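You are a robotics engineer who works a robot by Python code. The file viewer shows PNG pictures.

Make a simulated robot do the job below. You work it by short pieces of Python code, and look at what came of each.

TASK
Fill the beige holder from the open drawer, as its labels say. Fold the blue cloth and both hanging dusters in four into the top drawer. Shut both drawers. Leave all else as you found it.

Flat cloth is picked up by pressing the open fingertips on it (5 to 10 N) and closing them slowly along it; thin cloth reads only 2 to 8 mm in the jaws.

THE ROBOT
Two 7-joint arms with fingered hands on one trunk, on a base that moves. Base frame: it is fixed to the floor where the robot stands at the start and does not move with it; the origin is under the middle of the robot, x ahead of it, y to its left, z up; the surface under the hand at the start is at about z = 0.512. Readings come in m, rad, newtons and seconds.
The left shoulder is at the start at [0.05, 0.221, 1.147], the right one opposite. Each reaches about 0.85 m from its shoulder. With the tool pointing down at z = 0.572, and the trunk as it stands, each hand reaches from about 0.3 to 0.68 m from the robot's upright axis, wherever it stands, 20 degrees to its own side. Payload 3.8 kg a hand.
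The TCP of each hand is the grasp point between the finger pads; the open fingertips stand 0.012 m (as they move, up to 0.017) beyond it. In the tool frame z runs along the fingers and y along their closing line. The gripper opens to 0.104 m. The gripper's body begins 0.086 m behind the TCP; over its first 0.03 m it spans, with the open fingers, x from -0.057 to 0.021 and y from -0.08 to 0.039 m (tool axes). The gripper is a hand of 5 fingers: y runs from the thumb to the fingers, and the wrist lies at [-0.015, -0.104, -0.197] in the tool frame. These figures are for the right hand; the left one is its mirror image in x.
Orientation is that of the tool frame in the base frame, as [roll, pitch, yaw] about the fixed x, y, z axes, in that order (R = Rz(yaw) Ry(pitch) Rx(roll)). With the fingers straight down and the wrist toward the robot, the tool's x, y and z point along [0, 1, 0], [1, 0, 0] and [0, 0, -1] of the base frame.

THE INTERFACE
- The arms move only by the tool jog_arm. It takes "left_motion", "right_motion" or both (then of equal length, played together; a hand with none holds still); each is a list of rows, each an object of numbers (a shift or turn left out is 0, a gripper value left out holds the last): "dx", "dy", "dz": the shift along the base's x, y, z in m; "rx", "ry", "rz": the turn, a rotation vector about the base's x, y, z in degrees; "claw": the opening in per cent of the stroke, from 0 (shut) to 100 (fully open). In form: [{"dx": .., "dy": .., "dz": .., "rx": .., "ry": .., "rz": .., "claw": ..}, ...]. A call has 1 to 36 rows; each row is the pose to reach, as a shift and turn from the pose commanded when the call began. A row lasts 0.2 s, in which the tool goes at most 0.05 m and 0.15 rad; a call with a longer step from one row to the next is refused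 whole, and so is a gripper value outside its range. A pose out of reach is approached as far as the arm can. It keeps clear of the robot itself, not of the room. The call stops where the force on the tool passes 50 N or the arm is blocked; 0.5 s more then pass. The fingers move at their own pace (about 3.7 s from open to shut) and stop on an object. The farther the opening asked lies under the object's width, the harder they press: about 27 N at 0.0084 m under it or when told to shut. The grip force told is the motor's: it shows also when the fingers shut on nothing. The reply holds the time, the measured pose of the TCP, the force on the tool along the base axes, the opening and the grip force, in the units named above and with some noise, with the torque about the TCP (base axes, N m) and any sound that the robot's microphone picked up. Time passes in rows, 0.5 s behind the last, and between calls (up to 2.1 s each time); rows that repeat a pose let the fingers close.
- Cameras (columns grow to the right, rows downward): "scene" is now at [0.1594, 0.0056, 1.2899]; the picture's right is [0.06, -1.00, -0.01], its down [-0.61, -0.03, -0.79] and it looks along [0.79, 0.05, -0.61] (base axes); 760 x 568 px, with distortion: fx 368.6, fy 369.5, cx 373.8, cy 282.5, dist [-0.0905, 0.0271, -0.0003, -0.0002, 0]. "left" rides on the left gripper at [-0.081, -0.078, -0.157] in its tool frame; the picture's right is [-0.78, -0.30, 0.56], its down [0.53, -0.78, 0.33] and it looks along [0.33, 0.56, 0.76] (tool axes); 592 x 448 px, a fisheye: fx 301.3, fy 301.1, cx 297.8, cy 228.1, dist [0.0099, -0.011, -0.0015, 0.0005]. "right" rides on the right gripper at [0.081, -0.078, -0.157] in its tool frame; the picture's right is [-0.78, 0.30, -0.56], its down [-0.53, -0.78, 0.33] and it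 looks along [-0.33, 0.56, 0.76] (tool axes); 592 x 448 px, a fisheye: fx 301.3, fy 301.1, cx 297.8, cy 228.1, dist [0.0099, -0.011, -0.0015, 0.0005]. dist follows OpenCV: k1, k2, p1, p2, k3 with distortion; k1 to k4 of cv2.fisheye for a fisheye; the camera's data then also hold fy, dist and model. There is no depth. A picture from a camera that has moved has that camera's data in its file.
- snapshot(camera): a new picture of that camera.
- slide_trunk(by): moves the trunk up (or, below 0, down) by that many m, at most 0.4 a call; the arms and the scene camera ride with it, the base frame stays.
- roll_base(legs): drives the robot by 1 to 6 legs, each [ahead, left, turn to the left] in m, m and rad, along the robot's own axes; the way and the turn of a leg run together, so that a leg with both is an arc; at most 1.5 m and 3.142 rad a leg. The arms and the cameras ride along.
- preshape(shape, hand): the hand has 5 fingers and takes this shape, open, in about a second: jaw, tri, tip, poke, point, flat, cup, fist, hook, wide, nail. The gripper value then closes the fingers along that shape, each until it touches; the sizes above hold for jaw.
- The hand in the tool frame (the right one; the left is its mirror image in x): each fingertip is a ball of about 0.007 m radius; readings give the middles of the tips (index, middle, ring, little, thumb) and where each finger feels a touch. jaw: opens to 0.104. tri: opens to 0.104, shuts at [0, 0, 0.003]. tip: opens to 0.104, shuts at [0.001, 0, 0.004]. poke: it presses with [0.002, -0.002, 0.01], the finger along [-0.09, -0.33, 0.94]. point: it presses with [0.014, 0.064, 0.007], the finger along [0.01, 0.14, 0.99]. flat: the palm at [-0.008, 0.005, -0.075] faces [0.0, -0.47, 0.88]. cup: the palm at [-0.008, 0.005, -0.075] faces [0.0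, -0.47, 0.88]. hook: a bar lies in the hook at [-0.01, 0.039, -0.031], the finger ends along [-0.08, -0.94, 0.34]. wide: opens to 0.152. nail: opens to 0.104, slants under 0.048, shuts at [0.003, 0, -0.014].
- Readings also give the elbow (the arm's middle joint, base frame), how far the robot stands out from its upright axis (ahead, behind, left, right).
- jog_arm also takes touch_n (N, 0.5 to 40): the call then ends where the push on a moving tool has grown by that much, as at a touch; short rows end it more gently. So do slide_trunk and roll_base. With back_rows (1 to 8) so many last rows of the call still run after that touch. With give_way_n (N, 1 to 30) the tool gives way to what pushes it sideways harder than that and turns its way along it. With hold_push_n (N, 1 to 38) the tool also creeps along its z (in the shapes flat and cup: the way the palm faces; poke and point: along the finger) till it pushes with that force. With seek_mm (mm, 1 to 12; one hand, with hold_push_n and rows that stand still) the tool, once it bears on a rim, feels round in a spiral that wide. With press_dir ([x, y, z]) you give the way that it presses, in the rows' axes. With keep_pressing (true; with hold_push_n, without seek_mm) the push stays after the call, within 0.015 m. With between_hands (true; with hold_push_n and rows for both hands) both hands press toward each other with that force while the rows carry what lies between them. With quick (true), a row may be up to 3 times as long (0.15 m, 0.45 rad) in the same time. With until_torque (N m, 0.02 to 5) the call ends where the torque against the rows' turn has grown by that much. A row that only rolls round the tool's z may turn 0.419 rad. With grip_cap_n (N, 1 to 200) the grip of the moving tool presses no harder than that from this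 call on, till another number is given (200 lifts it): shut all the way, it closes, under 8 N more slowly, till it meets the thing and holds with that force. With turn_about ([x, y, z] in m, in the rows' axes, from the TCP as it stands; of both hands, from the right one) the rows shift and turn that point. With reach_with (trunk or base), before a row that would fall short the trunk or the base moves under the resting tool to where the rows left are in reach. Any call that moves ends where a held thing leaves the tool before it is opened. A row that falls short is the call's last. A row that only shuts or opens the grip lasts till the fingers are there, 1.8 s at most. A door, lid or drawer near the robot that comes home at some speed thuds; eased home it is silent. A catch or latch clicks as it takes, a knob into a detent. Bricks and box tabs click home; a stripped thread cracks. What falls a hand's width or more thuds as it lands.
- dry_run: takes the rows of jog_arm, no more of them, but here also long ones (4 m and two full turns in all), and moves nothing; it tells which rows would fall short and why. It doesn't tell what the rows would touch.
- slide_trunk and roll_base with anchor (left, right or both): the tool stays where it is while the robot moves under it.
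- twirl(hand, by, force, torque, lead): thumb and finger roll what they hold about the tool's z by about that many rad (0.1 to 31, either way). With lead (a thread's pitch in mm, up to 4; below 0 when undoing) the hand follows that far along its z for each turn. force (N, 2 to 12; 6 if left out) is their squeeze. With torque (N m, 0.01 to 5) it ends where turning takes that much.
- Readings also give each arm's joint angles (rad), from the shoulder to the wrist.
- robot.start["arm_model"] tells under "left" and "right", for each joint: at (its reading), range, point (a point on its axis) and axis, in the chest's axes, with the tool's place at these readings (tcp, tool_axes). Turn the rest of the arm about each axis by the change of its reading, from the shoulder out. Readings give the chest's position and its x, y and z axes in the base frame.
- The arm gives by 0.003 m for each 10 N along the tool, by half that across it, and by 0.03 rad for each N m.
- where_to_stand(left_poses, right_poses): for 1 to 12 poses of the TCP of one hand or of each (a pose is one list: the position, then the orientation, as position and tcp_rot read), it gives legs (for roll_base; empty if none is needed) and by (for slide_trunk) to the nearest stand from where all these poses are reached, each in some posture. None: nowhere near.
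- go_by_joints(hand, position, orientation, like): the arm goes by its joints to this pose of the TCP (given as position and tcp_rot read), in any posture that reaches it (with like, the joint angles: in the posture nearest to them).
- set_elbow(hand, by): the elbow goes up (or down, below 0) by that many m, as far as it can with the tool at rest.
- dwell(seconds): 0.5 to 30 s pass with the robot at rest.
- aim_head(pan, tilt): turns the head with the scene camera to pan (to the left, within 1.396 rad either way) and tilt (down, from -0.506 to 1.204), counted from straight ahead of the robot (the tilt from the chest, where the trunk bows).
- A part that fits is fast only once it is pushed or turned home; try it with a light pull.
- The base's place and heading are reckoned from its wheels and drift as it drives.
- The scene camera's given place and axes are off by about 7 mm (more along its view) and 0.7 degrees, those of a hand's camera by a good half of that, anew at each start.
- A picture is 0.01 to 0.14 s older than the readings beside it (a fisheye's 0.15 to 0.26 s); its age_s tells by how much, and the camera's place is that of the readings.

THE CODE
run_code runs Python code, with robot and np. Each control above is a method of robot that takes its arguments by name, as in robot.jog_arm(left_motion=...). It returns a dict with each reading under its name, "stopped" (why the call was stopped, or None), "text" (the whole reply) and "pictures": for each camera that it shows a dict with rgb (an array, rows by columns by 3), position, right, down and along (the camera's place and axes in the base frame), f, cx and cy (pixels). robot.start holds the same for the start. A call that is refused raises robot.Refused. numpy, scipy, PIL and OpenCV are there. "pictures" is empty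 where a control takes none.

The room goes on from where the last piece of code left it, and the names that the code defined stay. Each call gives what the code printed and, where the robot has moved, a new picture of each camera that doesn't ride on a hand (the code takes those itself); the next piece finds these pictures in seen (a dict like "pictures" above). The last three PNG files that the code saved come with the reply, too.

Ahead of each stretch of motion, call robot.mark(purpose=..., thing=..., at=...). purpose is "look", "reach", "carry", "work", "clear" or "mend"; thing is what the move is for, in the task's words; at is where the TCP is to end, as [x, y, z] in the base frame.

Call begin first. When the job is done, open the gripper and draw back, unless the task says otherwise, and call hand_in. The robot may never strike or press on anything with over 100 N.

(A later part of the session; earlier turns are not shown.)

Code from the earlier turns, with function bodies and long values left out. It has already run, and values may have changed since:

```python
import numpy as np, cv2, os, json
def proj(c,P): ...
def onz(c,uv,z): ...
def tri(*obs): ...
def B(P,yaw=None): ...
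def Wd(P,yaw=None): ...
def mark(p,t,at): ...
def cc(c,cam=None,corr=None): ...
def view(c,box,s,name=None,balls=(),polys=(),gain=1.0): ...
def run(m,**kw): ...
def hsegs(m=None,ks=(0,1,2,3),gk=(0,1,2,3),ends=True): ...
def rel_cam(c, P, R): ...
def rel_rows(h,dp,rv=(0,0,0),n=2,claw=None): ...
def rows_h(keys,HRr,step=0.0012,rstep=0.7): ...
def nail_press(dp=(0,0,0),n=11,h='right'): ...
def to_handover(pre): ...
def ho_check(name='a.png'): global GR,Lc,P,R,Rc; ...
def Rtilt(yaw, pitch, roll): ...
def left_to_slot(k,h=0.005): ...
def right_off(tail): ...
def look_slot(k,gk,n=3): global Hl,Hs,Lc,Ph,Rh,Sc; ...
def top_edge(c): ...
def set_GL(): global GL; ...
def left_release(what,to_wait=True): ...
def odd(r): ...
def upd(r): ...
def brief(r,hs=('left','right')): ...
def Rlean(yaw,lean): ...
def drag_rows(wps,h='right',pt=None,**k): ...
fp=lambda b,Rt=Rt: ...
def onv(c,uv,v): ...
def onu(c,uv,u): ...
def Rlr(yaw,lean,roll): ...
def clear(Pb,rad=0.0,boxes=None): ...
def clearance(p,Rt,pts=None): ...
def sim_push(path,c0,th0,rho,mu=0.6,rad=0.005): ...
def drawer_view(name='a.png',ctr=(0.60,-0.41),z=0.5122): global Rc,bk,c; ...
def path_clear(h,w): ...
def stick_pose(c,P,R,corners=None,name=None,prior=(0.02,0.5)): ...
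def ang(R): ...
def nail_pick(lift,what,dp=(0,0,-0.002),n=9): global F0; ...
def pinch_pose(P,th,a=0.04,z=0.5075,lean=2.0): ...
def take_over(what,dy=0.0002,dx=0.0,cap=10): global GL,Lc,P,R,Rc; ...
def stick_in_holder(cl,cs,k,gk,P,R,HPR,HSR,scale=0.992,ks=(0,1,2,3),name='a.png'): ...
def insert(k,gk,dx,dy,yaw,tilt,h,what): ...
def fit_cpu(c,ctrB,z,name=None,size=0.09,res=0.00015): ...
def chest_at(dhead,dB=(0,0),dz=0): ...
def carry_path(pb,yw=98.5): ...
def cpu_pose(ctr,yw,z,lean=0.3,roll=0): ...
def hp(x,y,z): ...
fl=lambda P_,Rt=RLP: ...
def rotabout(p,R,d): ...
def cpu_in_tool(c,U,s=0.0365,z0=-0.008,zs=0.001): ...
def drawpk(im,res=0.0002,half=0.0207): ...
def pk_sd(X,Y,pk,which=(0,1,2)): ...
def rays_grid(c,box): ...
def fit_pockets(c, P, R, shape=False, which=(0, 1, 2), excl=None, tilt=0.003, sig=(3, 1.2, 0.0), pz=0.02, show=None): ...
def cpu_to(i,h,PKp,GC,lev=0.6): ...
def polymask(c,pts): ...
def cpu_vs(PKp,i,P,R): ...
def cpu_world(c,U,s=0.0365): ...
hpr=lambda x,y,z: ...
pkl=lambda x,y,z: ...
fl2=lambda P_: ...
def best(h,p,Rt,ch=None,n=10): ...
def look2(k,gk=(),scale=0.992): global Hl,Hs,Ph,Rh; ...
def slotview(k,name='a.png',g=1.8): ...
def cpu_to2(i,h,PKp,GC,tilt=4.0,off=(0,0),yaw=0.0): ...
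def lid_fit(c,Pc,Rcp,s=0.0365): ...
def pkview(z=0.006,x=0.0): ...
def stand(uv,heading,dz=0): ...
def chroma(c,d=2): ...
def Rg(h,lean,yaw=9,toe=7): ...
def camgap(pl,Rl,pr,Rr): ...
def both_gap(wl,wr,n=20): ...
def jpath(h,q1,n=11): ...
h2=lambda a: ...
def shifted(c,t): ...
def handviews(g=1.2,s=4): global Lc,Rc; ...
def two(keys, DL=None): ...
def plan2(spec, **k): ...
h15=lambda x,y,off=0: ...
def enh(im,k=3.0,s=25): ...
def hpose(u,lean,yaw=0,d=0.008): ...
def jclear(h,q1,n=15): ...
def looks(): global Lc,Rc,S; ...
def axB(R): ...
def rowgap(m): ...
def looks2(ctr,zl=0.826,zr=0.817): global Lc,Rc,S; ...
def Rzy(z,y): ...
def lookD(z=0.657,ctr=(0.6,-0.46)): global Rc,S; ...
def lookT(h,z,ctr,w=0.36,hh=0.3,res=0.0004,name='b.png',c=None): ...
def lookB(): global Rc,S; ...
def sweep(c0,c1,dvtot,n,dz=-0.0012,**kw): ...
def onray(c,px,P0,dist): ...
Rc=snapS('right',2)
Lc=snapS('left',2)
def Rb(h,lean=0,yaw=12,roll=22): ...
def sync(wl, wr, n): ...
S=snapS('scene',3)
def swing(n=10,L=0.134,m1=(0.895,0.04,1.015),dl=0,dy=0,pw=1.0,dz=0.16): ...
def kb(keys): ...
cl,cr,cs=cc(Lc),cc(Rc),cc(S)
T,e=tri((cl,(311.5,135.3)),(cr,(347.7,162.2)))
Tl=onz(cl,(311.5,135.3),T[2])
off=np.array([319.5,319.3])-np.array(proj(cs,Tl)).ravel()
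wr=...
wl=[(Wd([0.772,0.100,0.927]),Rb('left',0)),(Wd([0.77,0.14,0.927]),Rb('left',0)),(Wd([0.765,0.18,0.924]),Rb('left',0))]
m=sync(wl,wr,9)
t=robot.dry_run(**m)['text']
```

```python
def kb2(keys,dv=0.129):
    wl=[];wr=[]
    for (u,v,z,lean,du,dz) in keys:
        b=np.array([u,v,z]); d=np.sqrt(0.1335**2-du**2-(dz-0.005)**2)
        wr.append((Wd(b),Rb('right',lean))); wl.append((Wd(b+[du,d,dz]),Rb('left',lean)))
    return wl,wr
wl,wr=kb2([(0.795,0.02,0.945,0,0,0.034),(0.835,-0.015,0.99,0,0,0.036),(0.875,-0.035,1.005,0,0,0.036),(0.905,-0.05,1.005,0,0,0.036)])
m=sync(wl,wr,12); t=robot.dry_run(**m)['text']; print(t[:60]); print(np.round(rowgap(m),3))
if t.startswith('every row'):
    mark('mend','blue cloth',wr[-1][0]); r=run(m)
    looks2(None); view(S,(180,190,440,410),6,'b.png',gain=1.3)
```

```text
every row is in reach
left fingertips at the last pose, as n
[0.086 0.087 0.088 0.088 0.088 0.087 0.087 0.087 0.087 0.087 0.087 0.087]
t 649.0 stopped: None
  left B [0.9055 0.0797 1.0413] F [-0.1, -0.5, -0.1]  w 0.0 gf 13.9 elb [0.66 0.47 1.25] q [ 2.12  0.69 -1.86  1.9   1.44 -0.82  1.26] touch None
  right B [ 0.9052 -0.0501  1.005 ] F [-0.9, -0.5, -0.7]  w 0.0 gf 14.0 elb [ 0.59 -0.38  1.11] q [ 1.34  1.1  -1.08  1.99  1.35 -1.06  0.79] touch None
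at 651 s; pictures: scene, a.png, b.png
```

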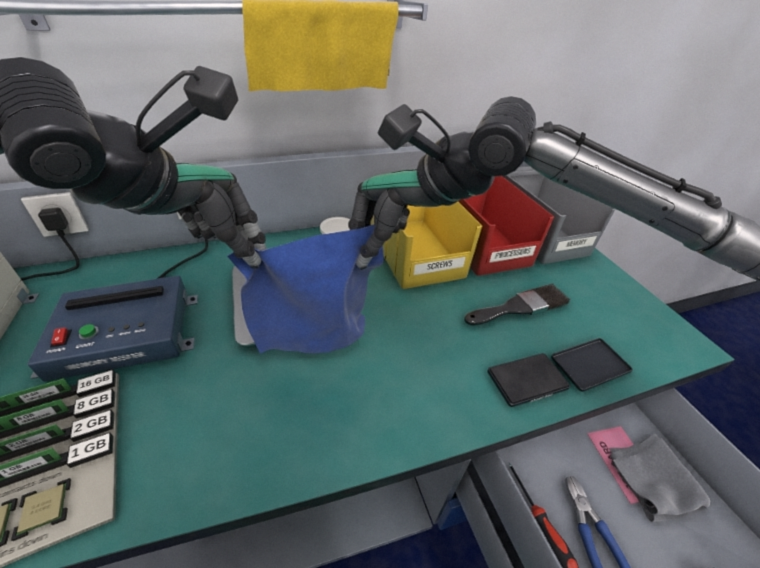

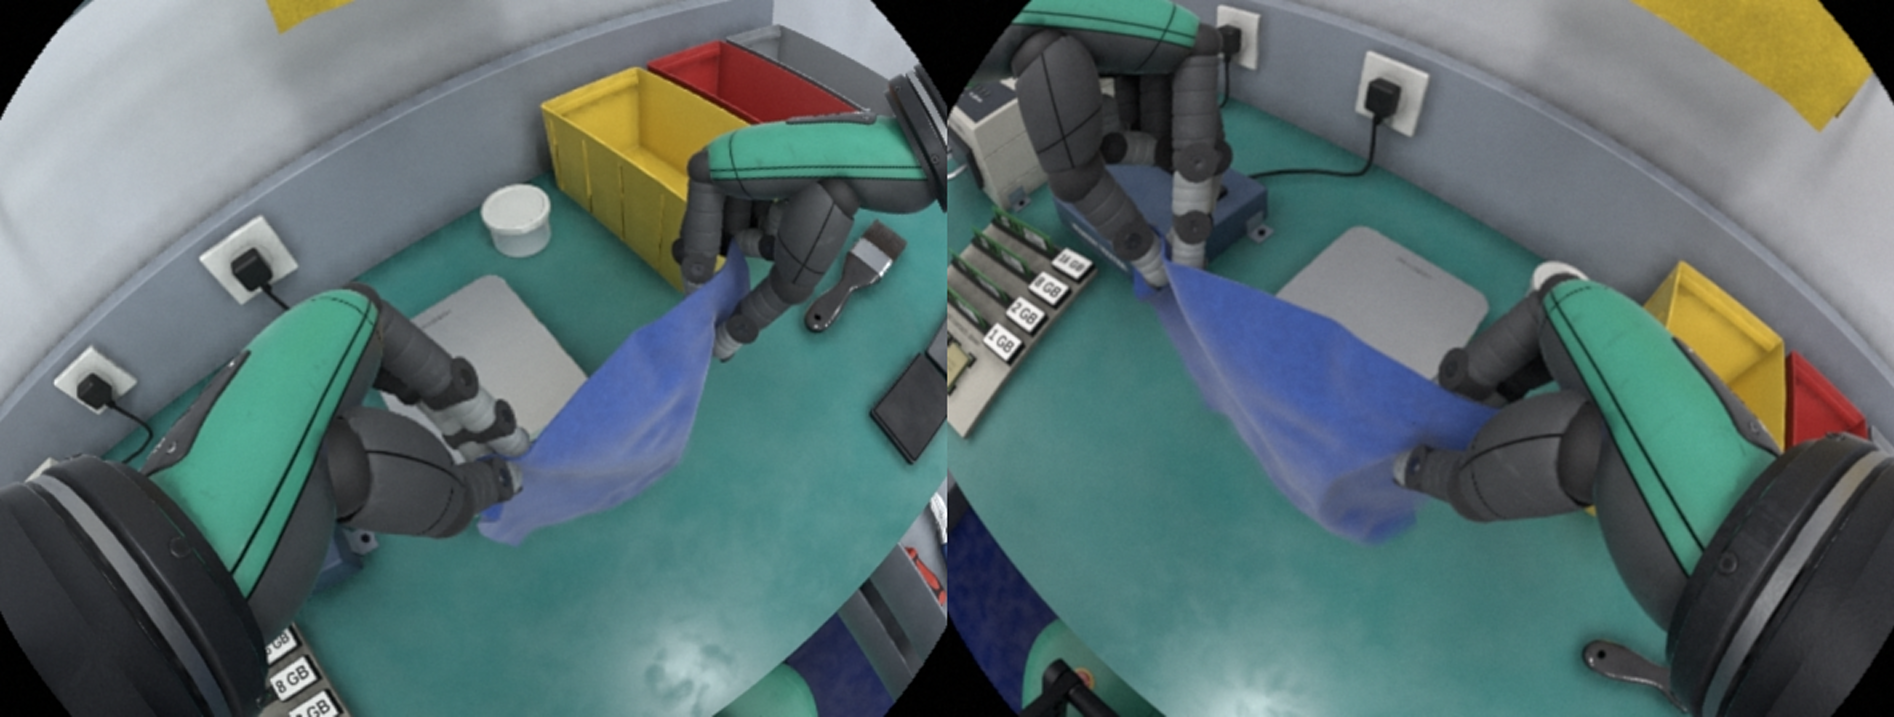

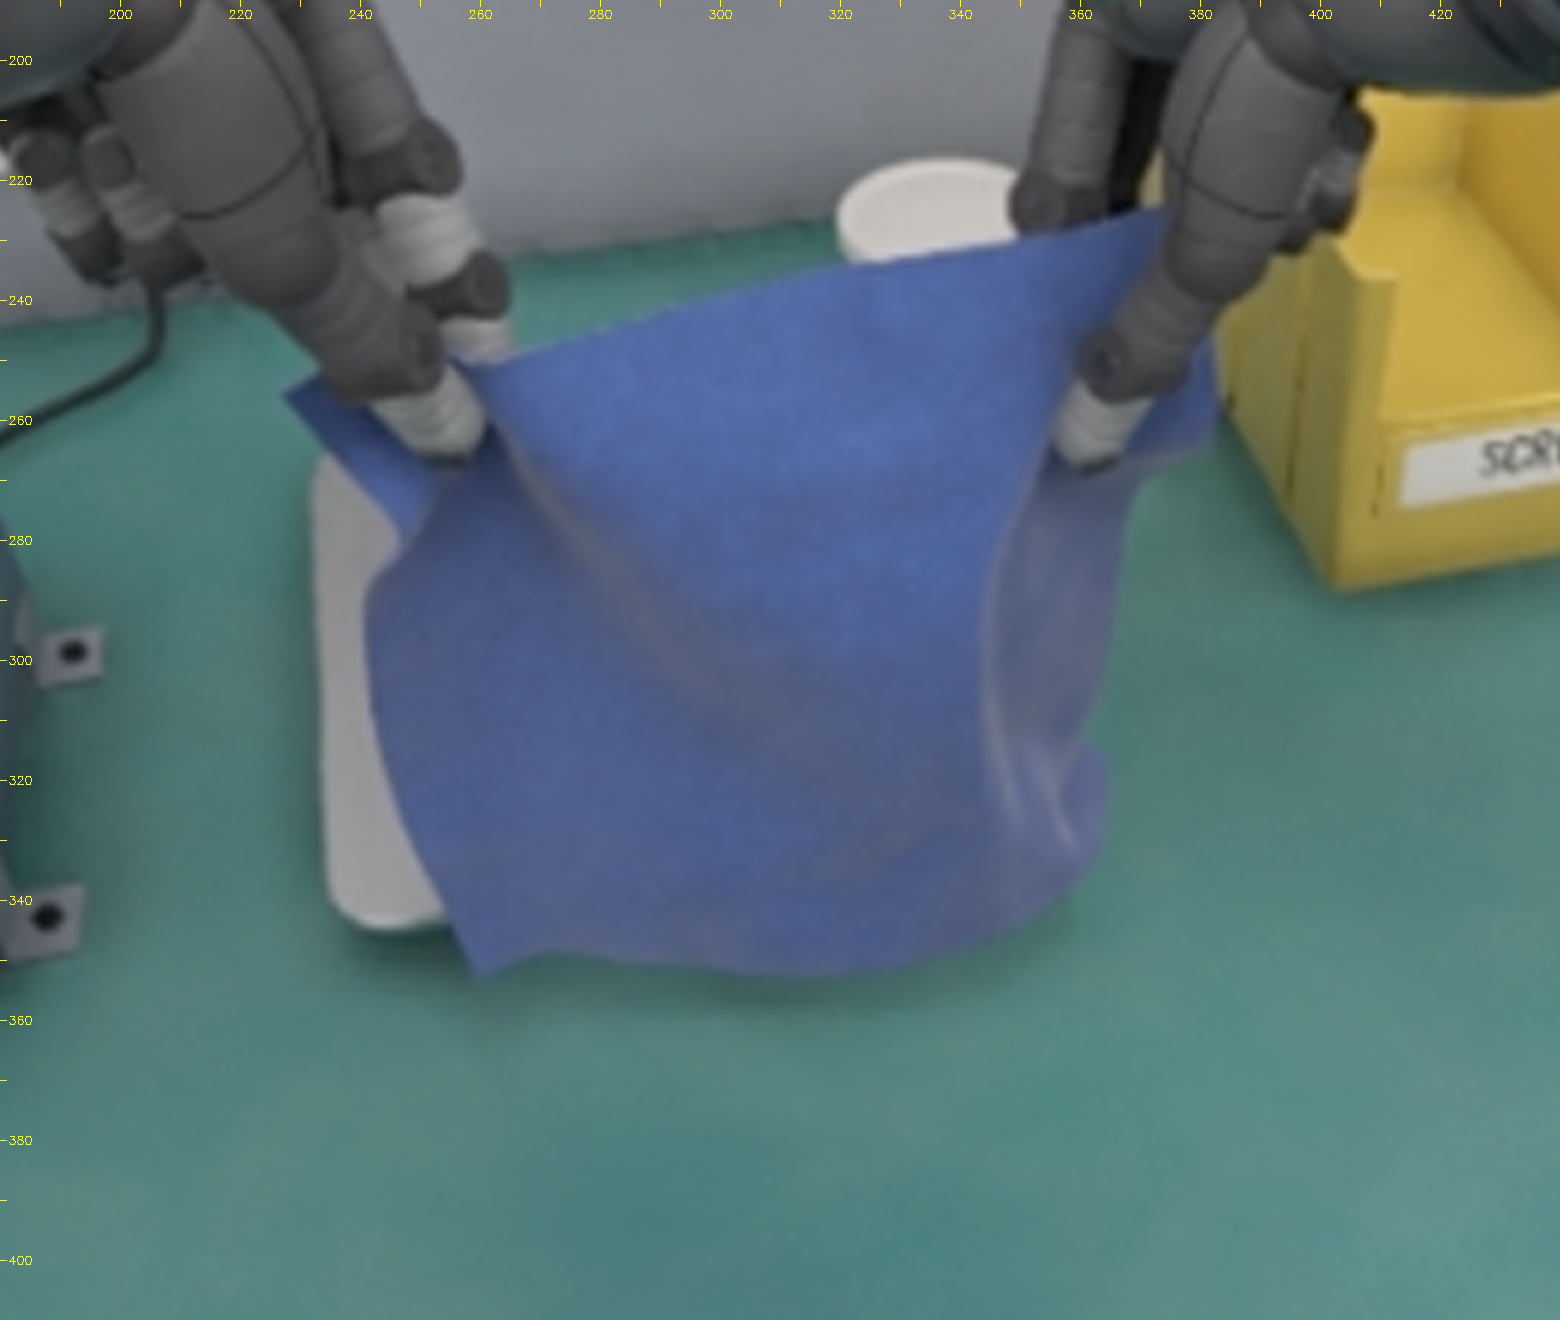

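```python
view(cc(Rc),(100,140,360,360),6,'b.png',gain=1.3); view(cc(Lc),(270,130,490,360),6,'a.png',gain=1.3)
```

```text
at 651 s; pictures: b.png, a.png
```

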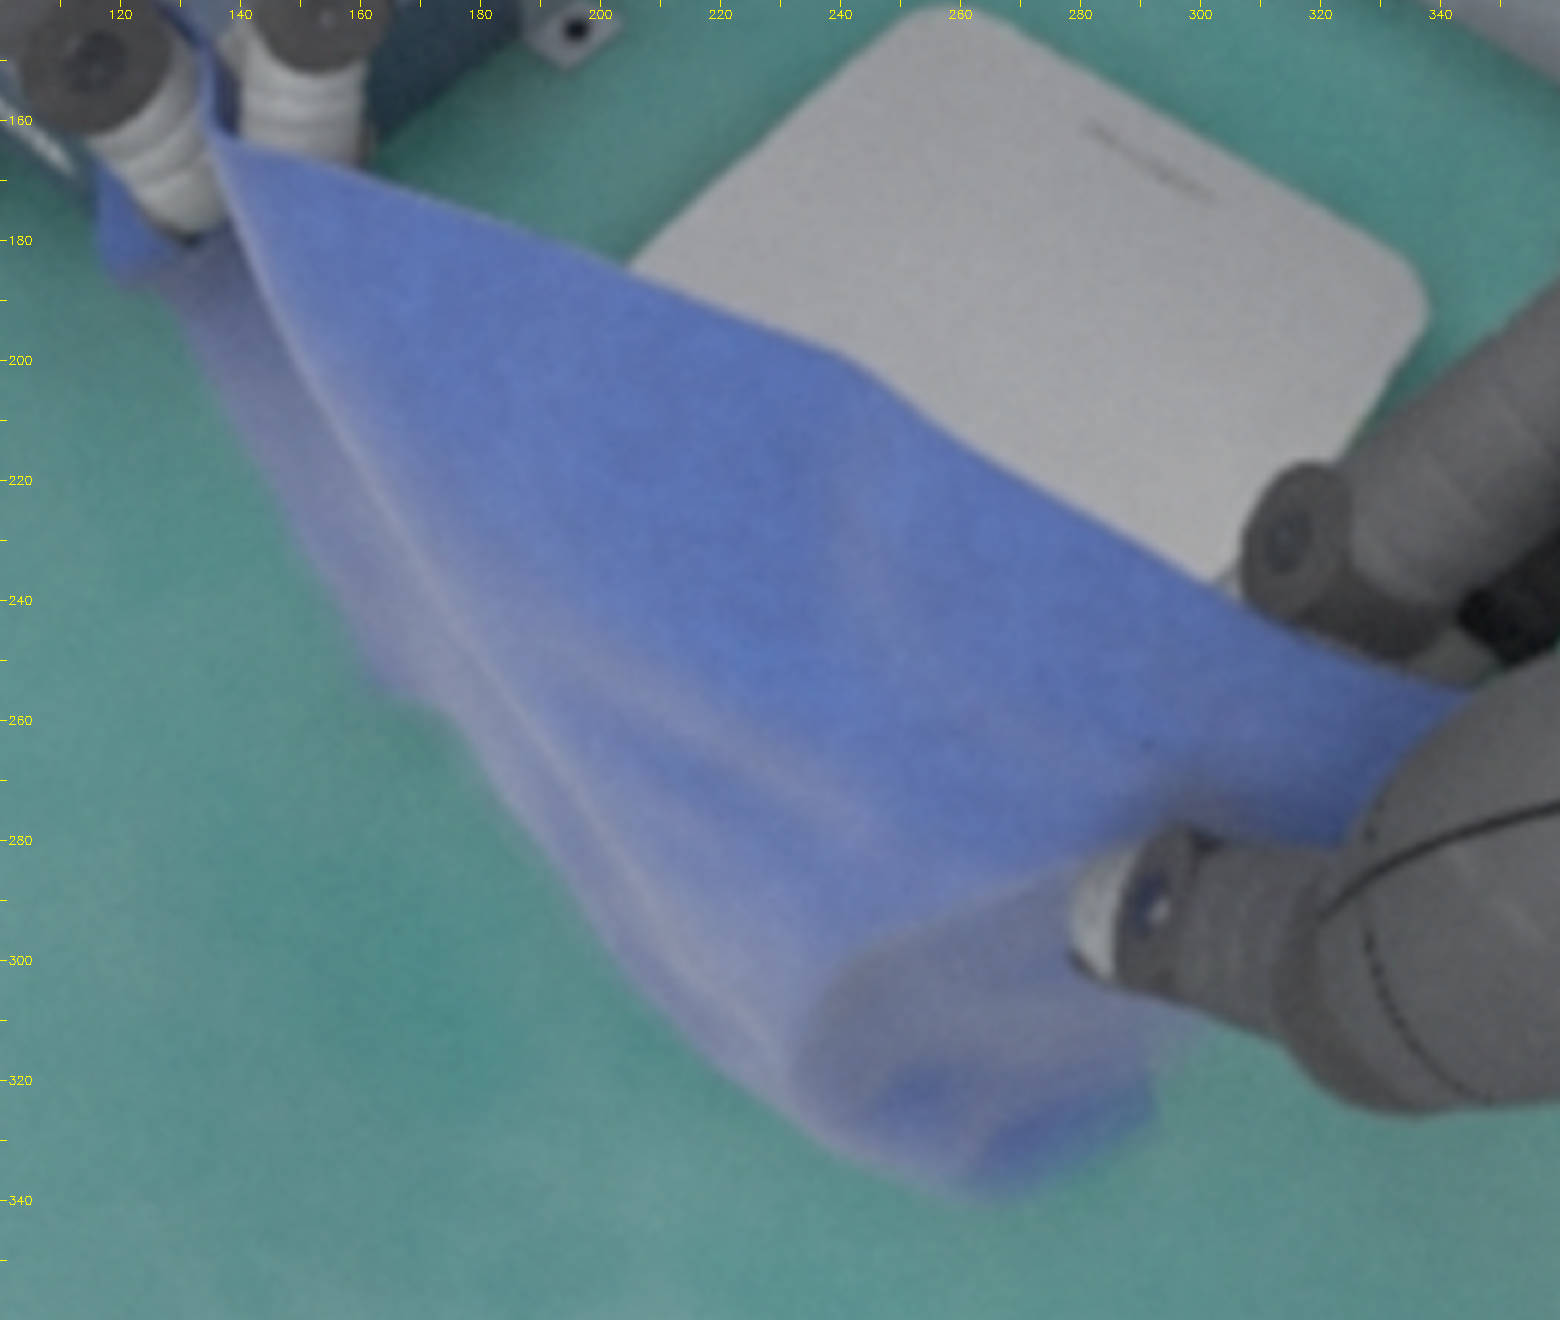

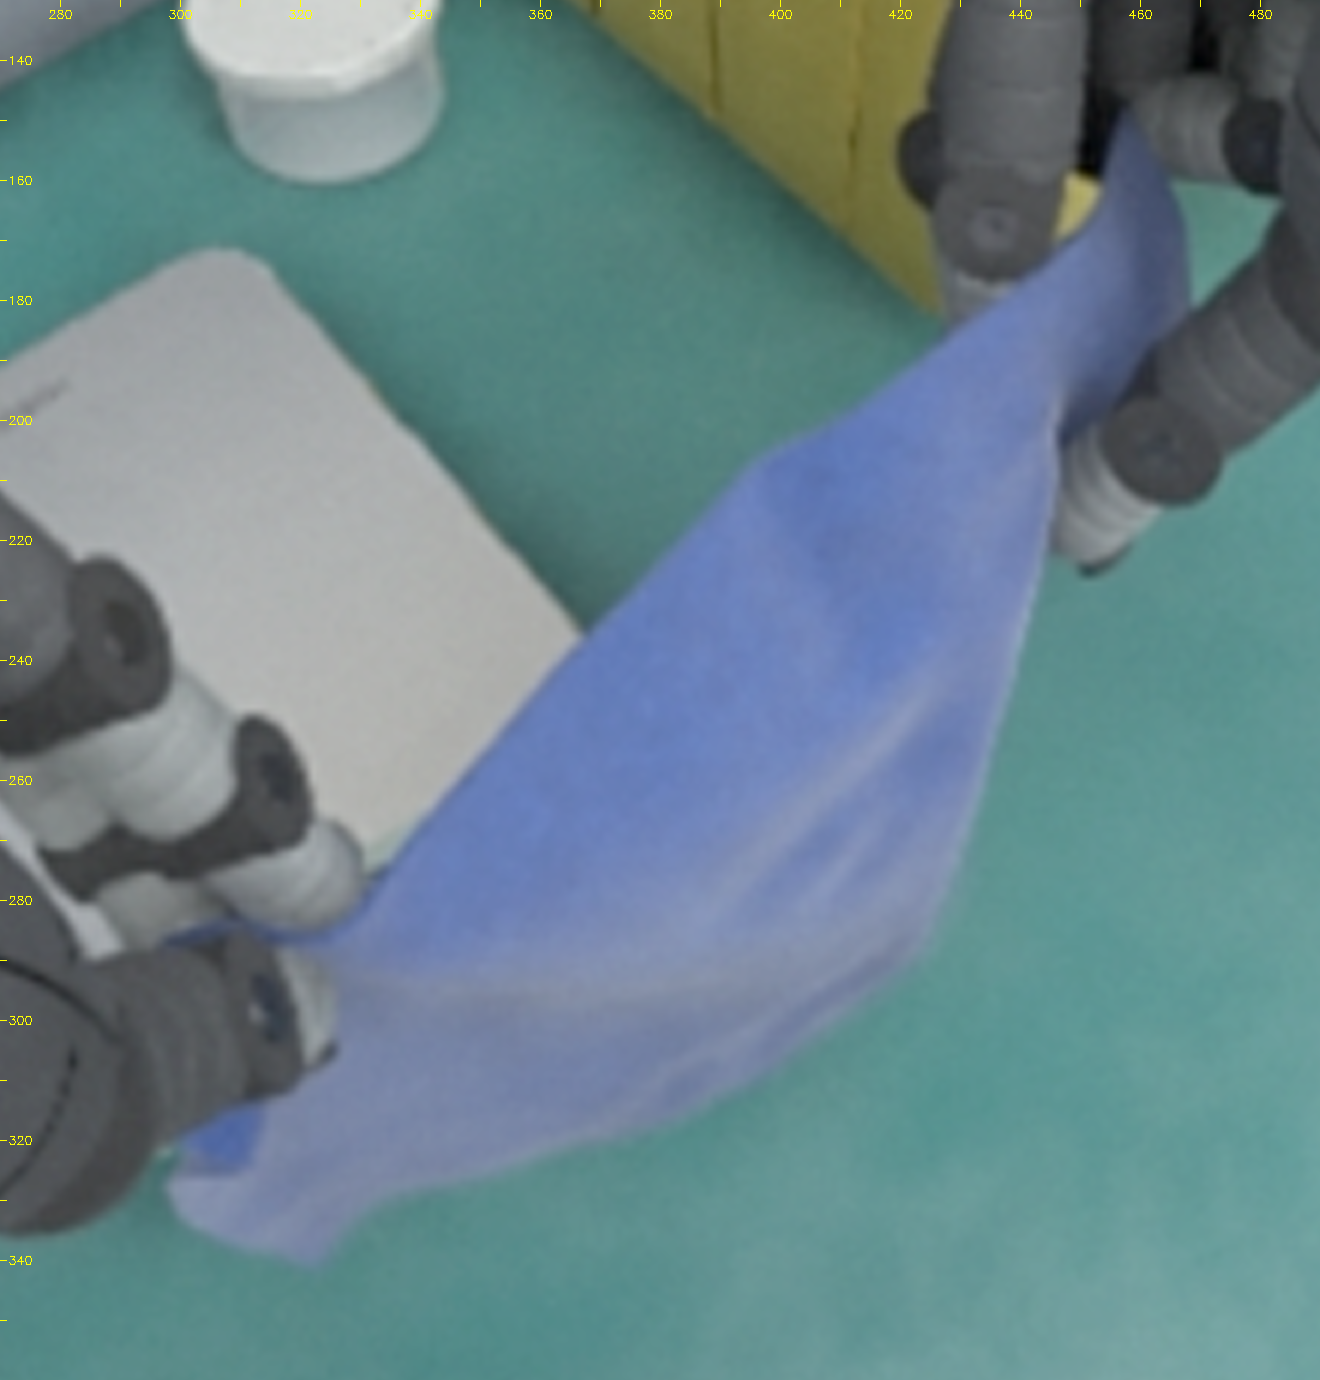

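```python
cl,cr,cs=cc(Lc),cc(Rc),cc(S)
def pt(nm,*o):
    P,e=tri(*o); print(nm,B(P).round(4),e); return B(P)
pt('BL l-s',(cl,(323,341.5)),(cs,(260.5,353))); pt('BL l-r',(cl,(323,341.5)),(cr,(162,254.5))); pt('BL r-s',(cr,(162,254.5)),(cs,(260.5,353)))
pt('BR r-s',(cr,(293,326)),(cs,(364,317))); pt('BR2 r-s',(cr,(268,340)),(cs,(361,336)))
pt('top kink',(cl,(396,207)),(cr,(241,199.5)))
pt('TR l-s',(cl,(458,148)),(cs,(379,222)))
# bottom edge from scene rays at assumed heights
for z in (0.835,0.845,0.855,0.865):
    print(z,[B(onz(cs,p,z))[:2].round(3).tolist() for p in [(260.5,353),(272,348.5),(310,353),(345,346),(361,336),(364,317)]])
    print('  r',[B(onz(cr,p,z))[:2].round(3).tolist() for p in [(162,254.5),(205,305),(240,333),(268,340),(293,326)]])
    print('  l',[B(onz(cl,p,z))[:2].round(3).tolist() for p in [(323,341.5),(335,330),(380,317),(424,290)]])
```

```text
BL l-s [0.9139 0.1022 0.8495] [0.0039, 0.0039]
BL l-r [0.91   0.0982 0.8565] [0.0026, 0.0026]
BL r-s [0.9106 0.1037 0.8502] [0.0028, 0.0028]
BR r-s [ 0.9219 -0.0652  0.8741] [0.007, 0.007]
BR2 r-s [ 0.8977 -0.0526  0.8594] [0.0057, 0.0057]
top kink [ 0.9152 -0.      1.0425] [0.0035, 0.0035]
TR l-s [ 0.9293 -0.078   1.0439] [0.0025, 0.0025]
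0.835 [[0.926, 0.108], [0.931, 0.089], [0.907, 0.033], [0.907, -0.023], [0.921, -0.053], [0.961, -0.07]]
  r [[0.913, 0.108], [0.894, 0.025], [0.89, -0.027], [0.901, -0.058], [0.932, -0.074]]
  l [[0.918, 0.099], [0.922, 0.078], [0.903, 0.021], [0.898, -0.048]]
0.845 [[0.917, 0.107], [0.922, 0.089], [0.899, 0.034], [0.899, -0.021], [0.912, -0.051], [0.952, -0.067]]
  r [[0.91, 0.103], [0.892, 0.022], [0.888, -0.028], [0.899, -0.058], [0.929, -0.074]]
  l [[0.915, 0.098], [0.92, 0.078], [0.901, 0.022], [0.896, -0.045]]
0.855 [[0.909, 0.105], [0.913, 0.088], [0.891, 0.034], [0.89, -0.02], [0.904, -0.048], [0.942, -0.064]]
  r [[0.908, 0.099], [0.89, 0.02], [0.886, -0.029], [0.897, -0.058], [0.926, -0.073]]
  l [[0.913, 0.098], [0.917, 0.078], [0.9, 0.024], [0.894, -0.041]]
0.865 [[0.9, 0.104], [0.905, 0.087], [0.882, 0.035], [0.882, -0.018], [0.895, -0.046], [0.933, -0.061]]
  r [[0.905, 0.094], [0.888, 0.018], [0.884, -0.029], [0.894, -0.058], [0.922, -0.072]]
  l [[0.911, 0.098], [0.915, 0.078], [0.898, 0.026], [0.893, -0.038]]
at 651 s; pictures: none, as the robot has not moved
```

```python
wl,wr=kb2([(0.902,-0.05,0.978,0,0,0.038),(0.882,-0.042,0.954,0,0,0.04),(0.852,-0.033,0.934,0,0,0.04),(0.815,-0.028,0.912,0,0,0.038),(0.778,-0.028,0.888,0,0,0.036)])
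m=sync(wl,wr,15); t=robot.dry_run(**m)['text']; print(t[:60]); print(np.round(rowgap(m),3))
if t.startswith('every row'):
    mark('work','blue cloth',wr[-1][0]); r=run(m)
    looks2(None); lookT('left',0.824,(0.84,0.03),0.34,0.26,0.0003,'b.png',c=Lc); lookT('right',0.818,(0.84,0.03),0.34,0.26,0.0003,'c.png',c=Rc)
```

```text
every row is in reach
left fingertips at the last pose, as n
[0.088 0.088 0.087 0.087 0.087 0.087 0.087 0.087 0.087 0.087 0.087 0.087 0.087 0.087 0.087]
t 654.3 stopped: None
  left B [0.7785 0.1025 0.9243] F [0.2, -0.8, -0.5]  w 0.0 gf 14.2 elb [0.63 0.52 1.19] q [ 1.96  0.89 -2.01  2.39  0.82 -0.86  1.74] touch None
  right B [ 0.7783 -0.0285  0.8877] F [-0.7, -0.2, -0.4]  w 0.0 gf 13.8 elb [ 0.52 -0.41  1.1 ] q [ 1.02  1.33 -1.21  2.42  0.87 -0.83  1.16] touch None
at 655 s; pictures: scene, a.png, b.png, c.png
```

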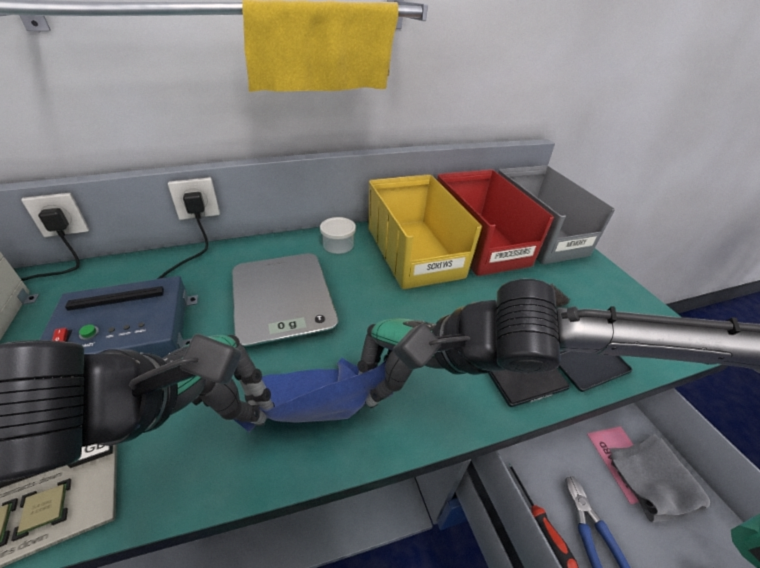

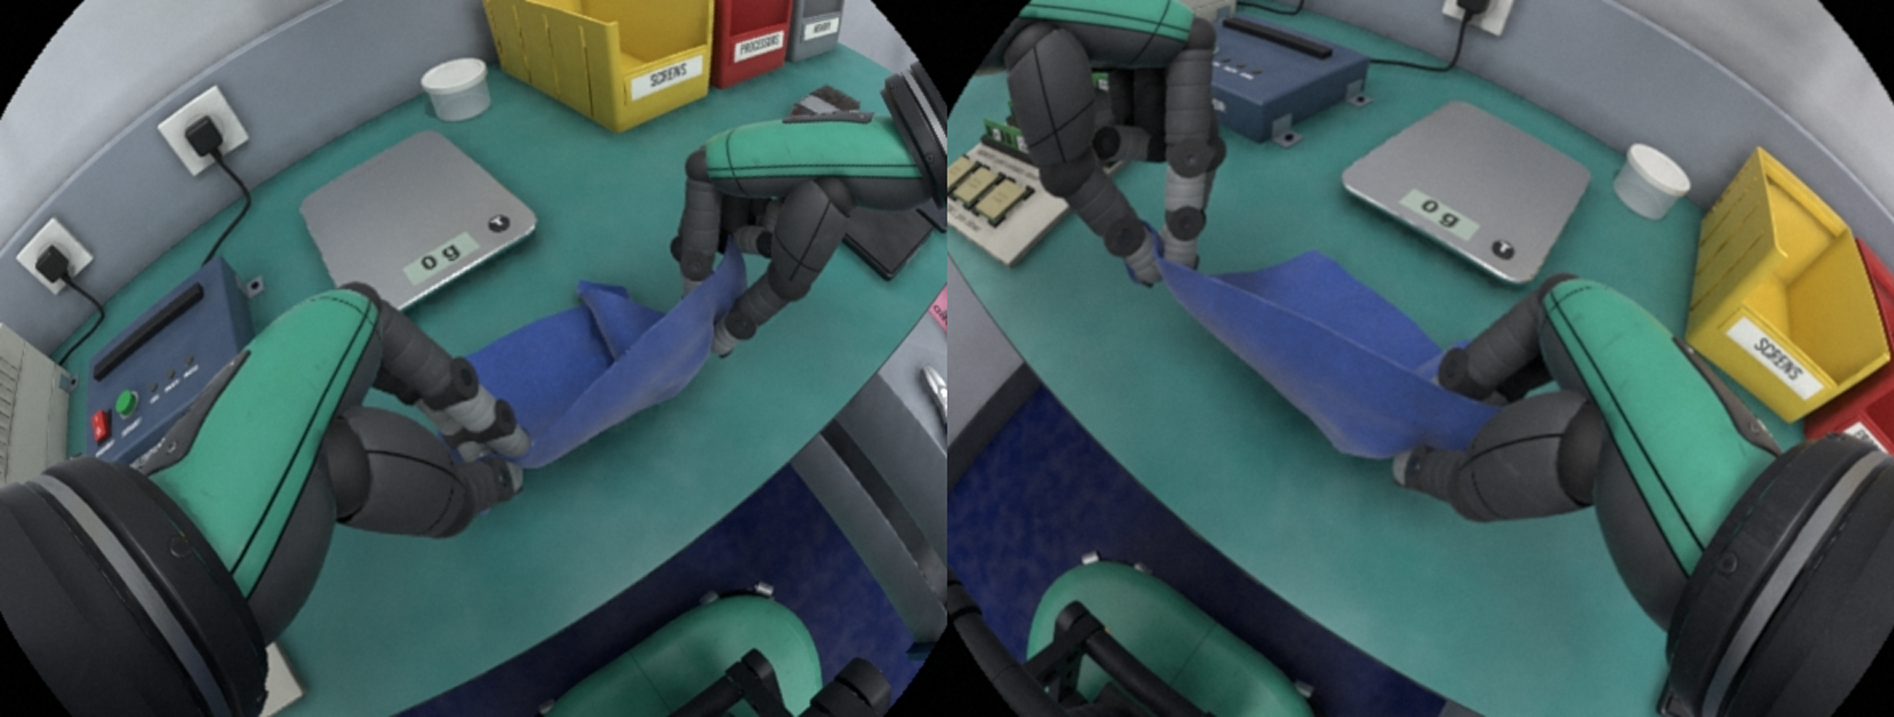

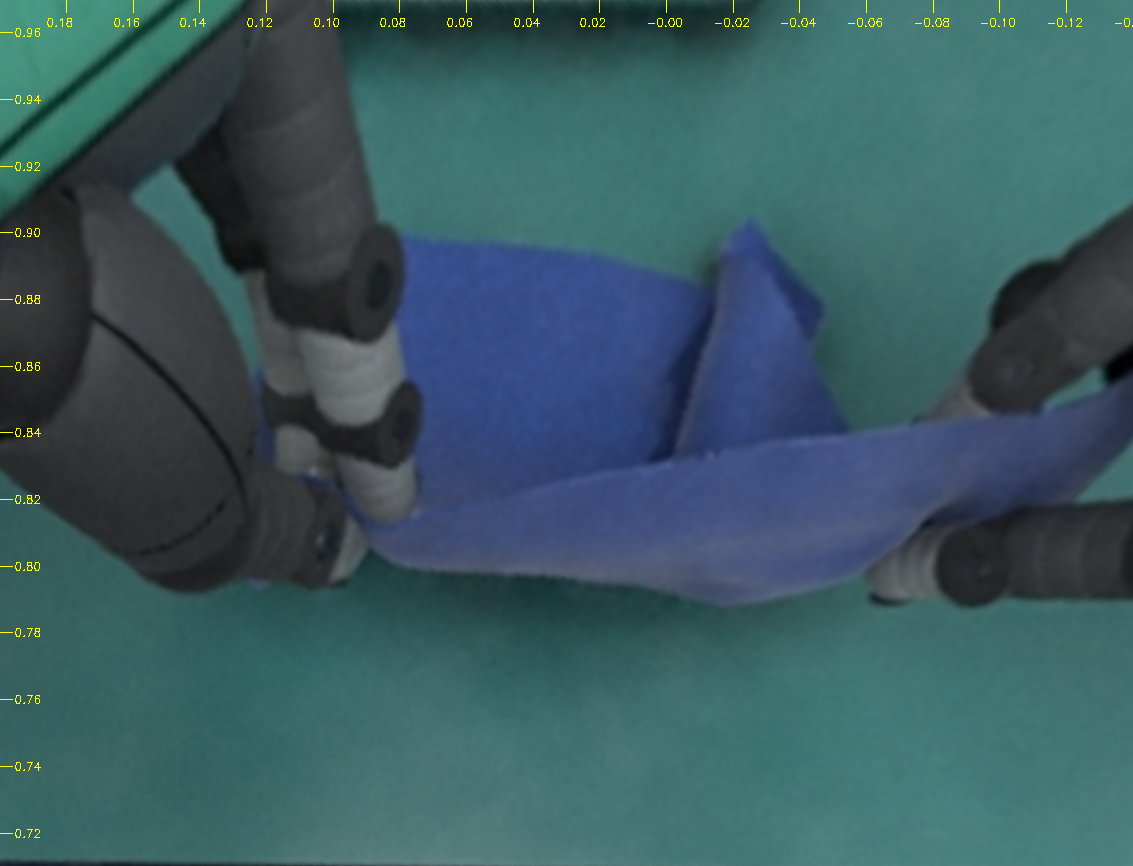

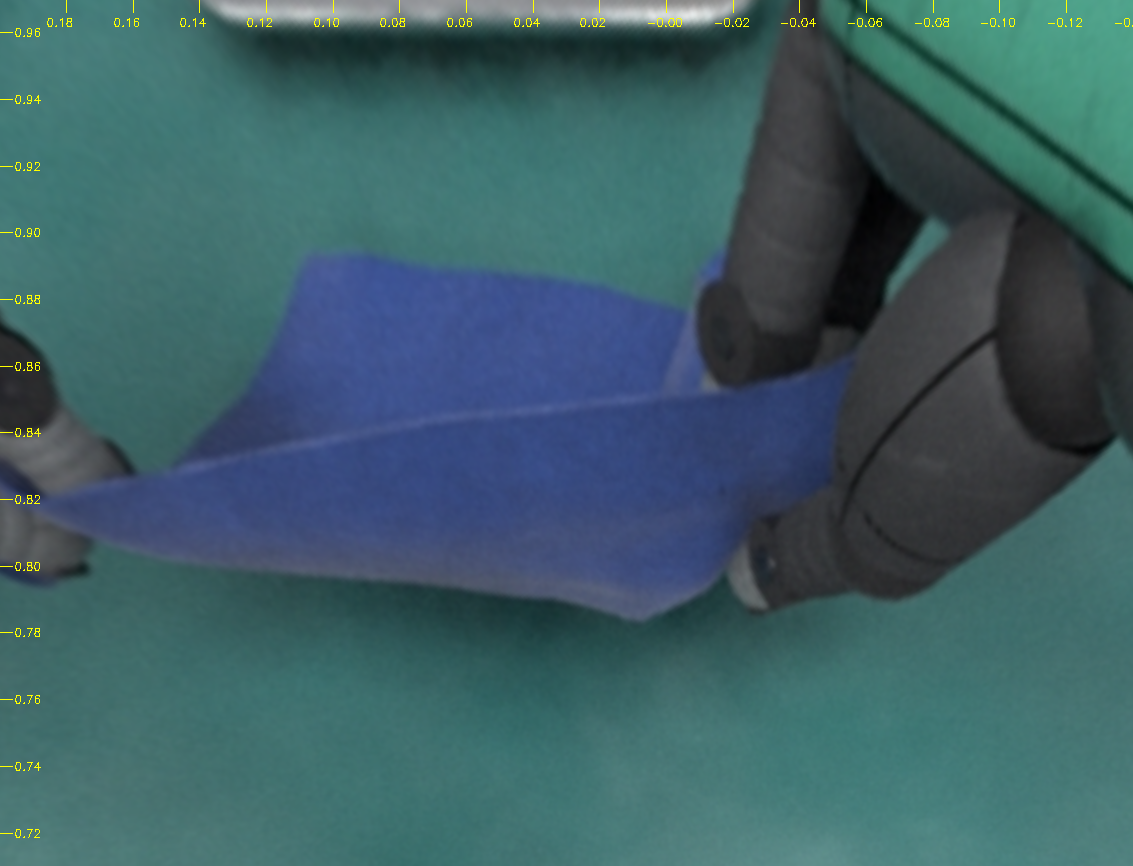

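```python
wl,wr=kb2([(0.79,-0.028,0.94,0,0,0.036),(0.80,-0.028,0.985,0,0,0.036),(0.795,-0.028,1.005,0,0,0.036)])
m=sync(wl,wr,8); t=robot.dry_run(**m)['text']; print(t[:60]); print(np.round(rowgap(m),3))
if t.startswith('every row'):
    mark('mend','blue cloth',wr[-1][0]); r=run(m)
    looks2(None); view(S,(170,230,450,480),5.5,'b.png',gain=1.3)
```

```text
every row is in reach
left fingertips at the last pose, as n
[0.088 0.088 0.087 0.087 0.087 0.087 0.087 0.087]
t 656.7 stopped: None
  left B [0.7949 0.1016 1.0409] F [-0.4, -0.5, -0.3]  w 0.0 gf 13.9 elb [0.61 0.52 1.25] q [ 2.22  0.91 -1.86  2.32  1.34 -0.92  1.48] touch None
  right B [ 0.7951 -0.0274  1.0056] F [-0.7, -0.5, -0.6]  w 0.0 gf 13.8 elb [ 0.54 -0.41  1.13] q [ 1.28  1.3  -1.03  2.42  1.27 -1.08  1.08] touch None
at 660 s; pictures: scene, a.png, b.png
```

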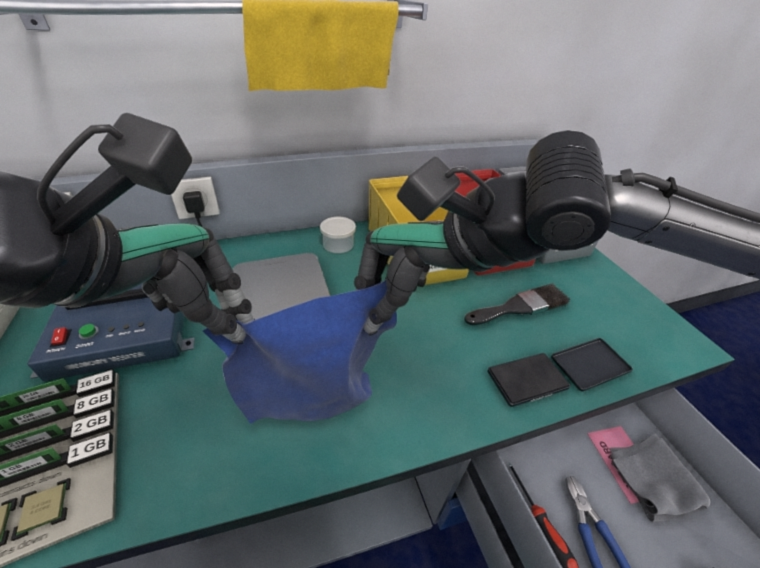

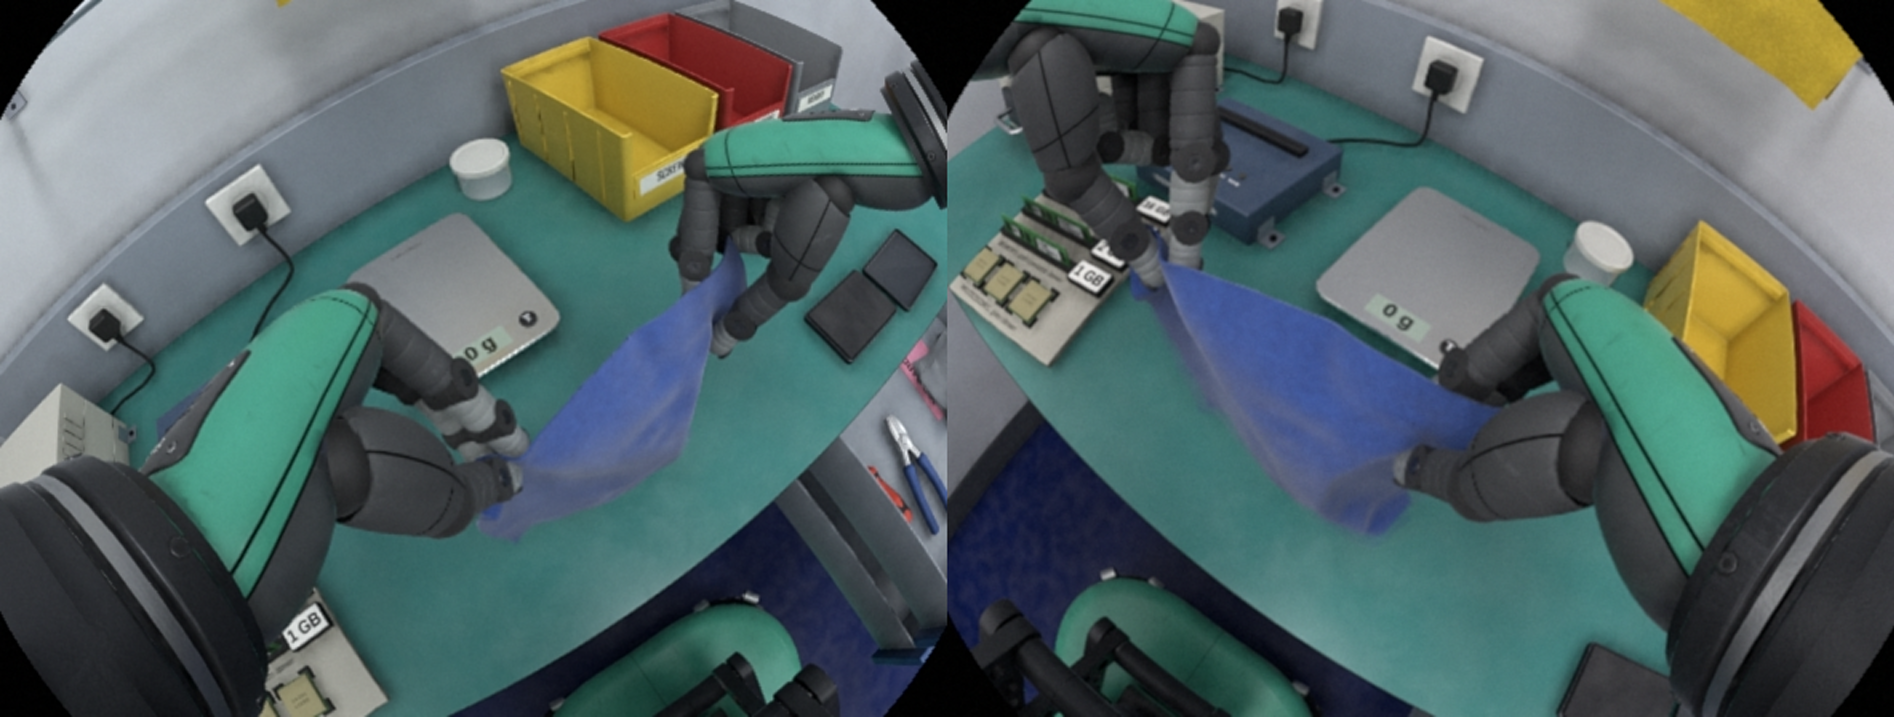

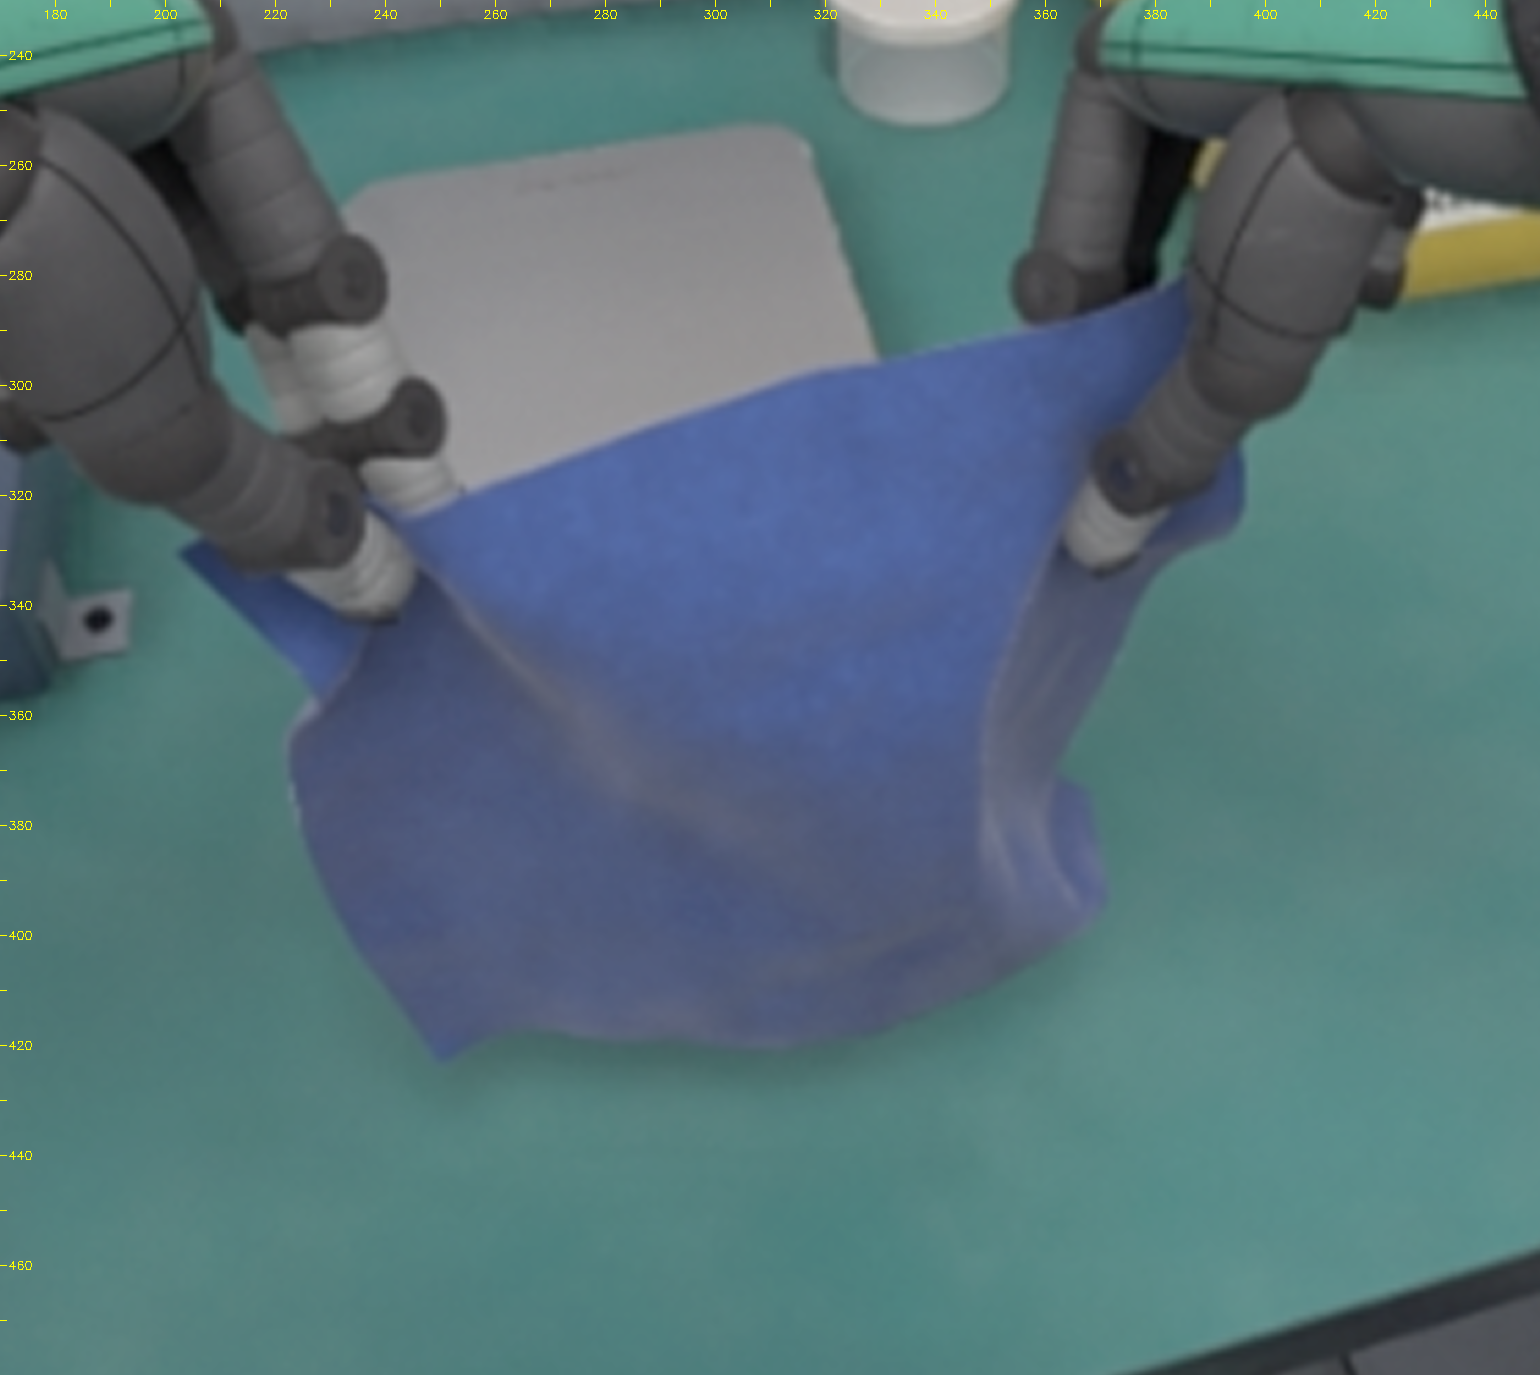

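```python
wl,wr=kb2([(0.797,-0.028,0.979,0,0,0.036),(0.816,-0.026,0.957,3,0,0.036),(0.843,-0.024,0.937,6,0,0.036),(0.872,-0.024,0.918,8,0,0.036)])
m=sync(wl,wr,12); t=robot.dry_run(**m)['text']; print(t[:60]); print(np.round(rowgap(m),3))
if t.startswith('every row'):
    mark('work','blue cloth',wr[-1][0]); r=run(m)
    looks2(None); view(S,(170,230,450,480),5.5,'b.png',gain=1.3); lookT('right',0.818,(0.83,0.03),0.34,0.26,0.0003,'c.png',c=Rc)
```

```text
every row is in reach
left fingertips at the last pose, as n
[0.086 0.087 0.087 0.089 0.09  0.092 0.094 0.095 0.096 0.097 0.098 0.098]
t 662.6 stopped: None
  left B [0.872  0.1057 0.9535] F [0.0, -0.5, -0.8]  w 0.0 gf 13.7 elb [0.64 0.51 1.2 ] q [ 1.99  0.84 -2.    2.16  0.82 -0.71  1.63] touch None
  right B [ 0.8722 -0.0239  0.9171] F [-0.9, -0.8, -0.7]  w 0.0 gf 13.8 elb [ 0.56 -0.39  1.09] q [ 1.12  1.18 -1.19  2.18  0.92 -0.77  1.04] touch None
at 663 s; pictures: scene, a.png, b.png, c.png
```

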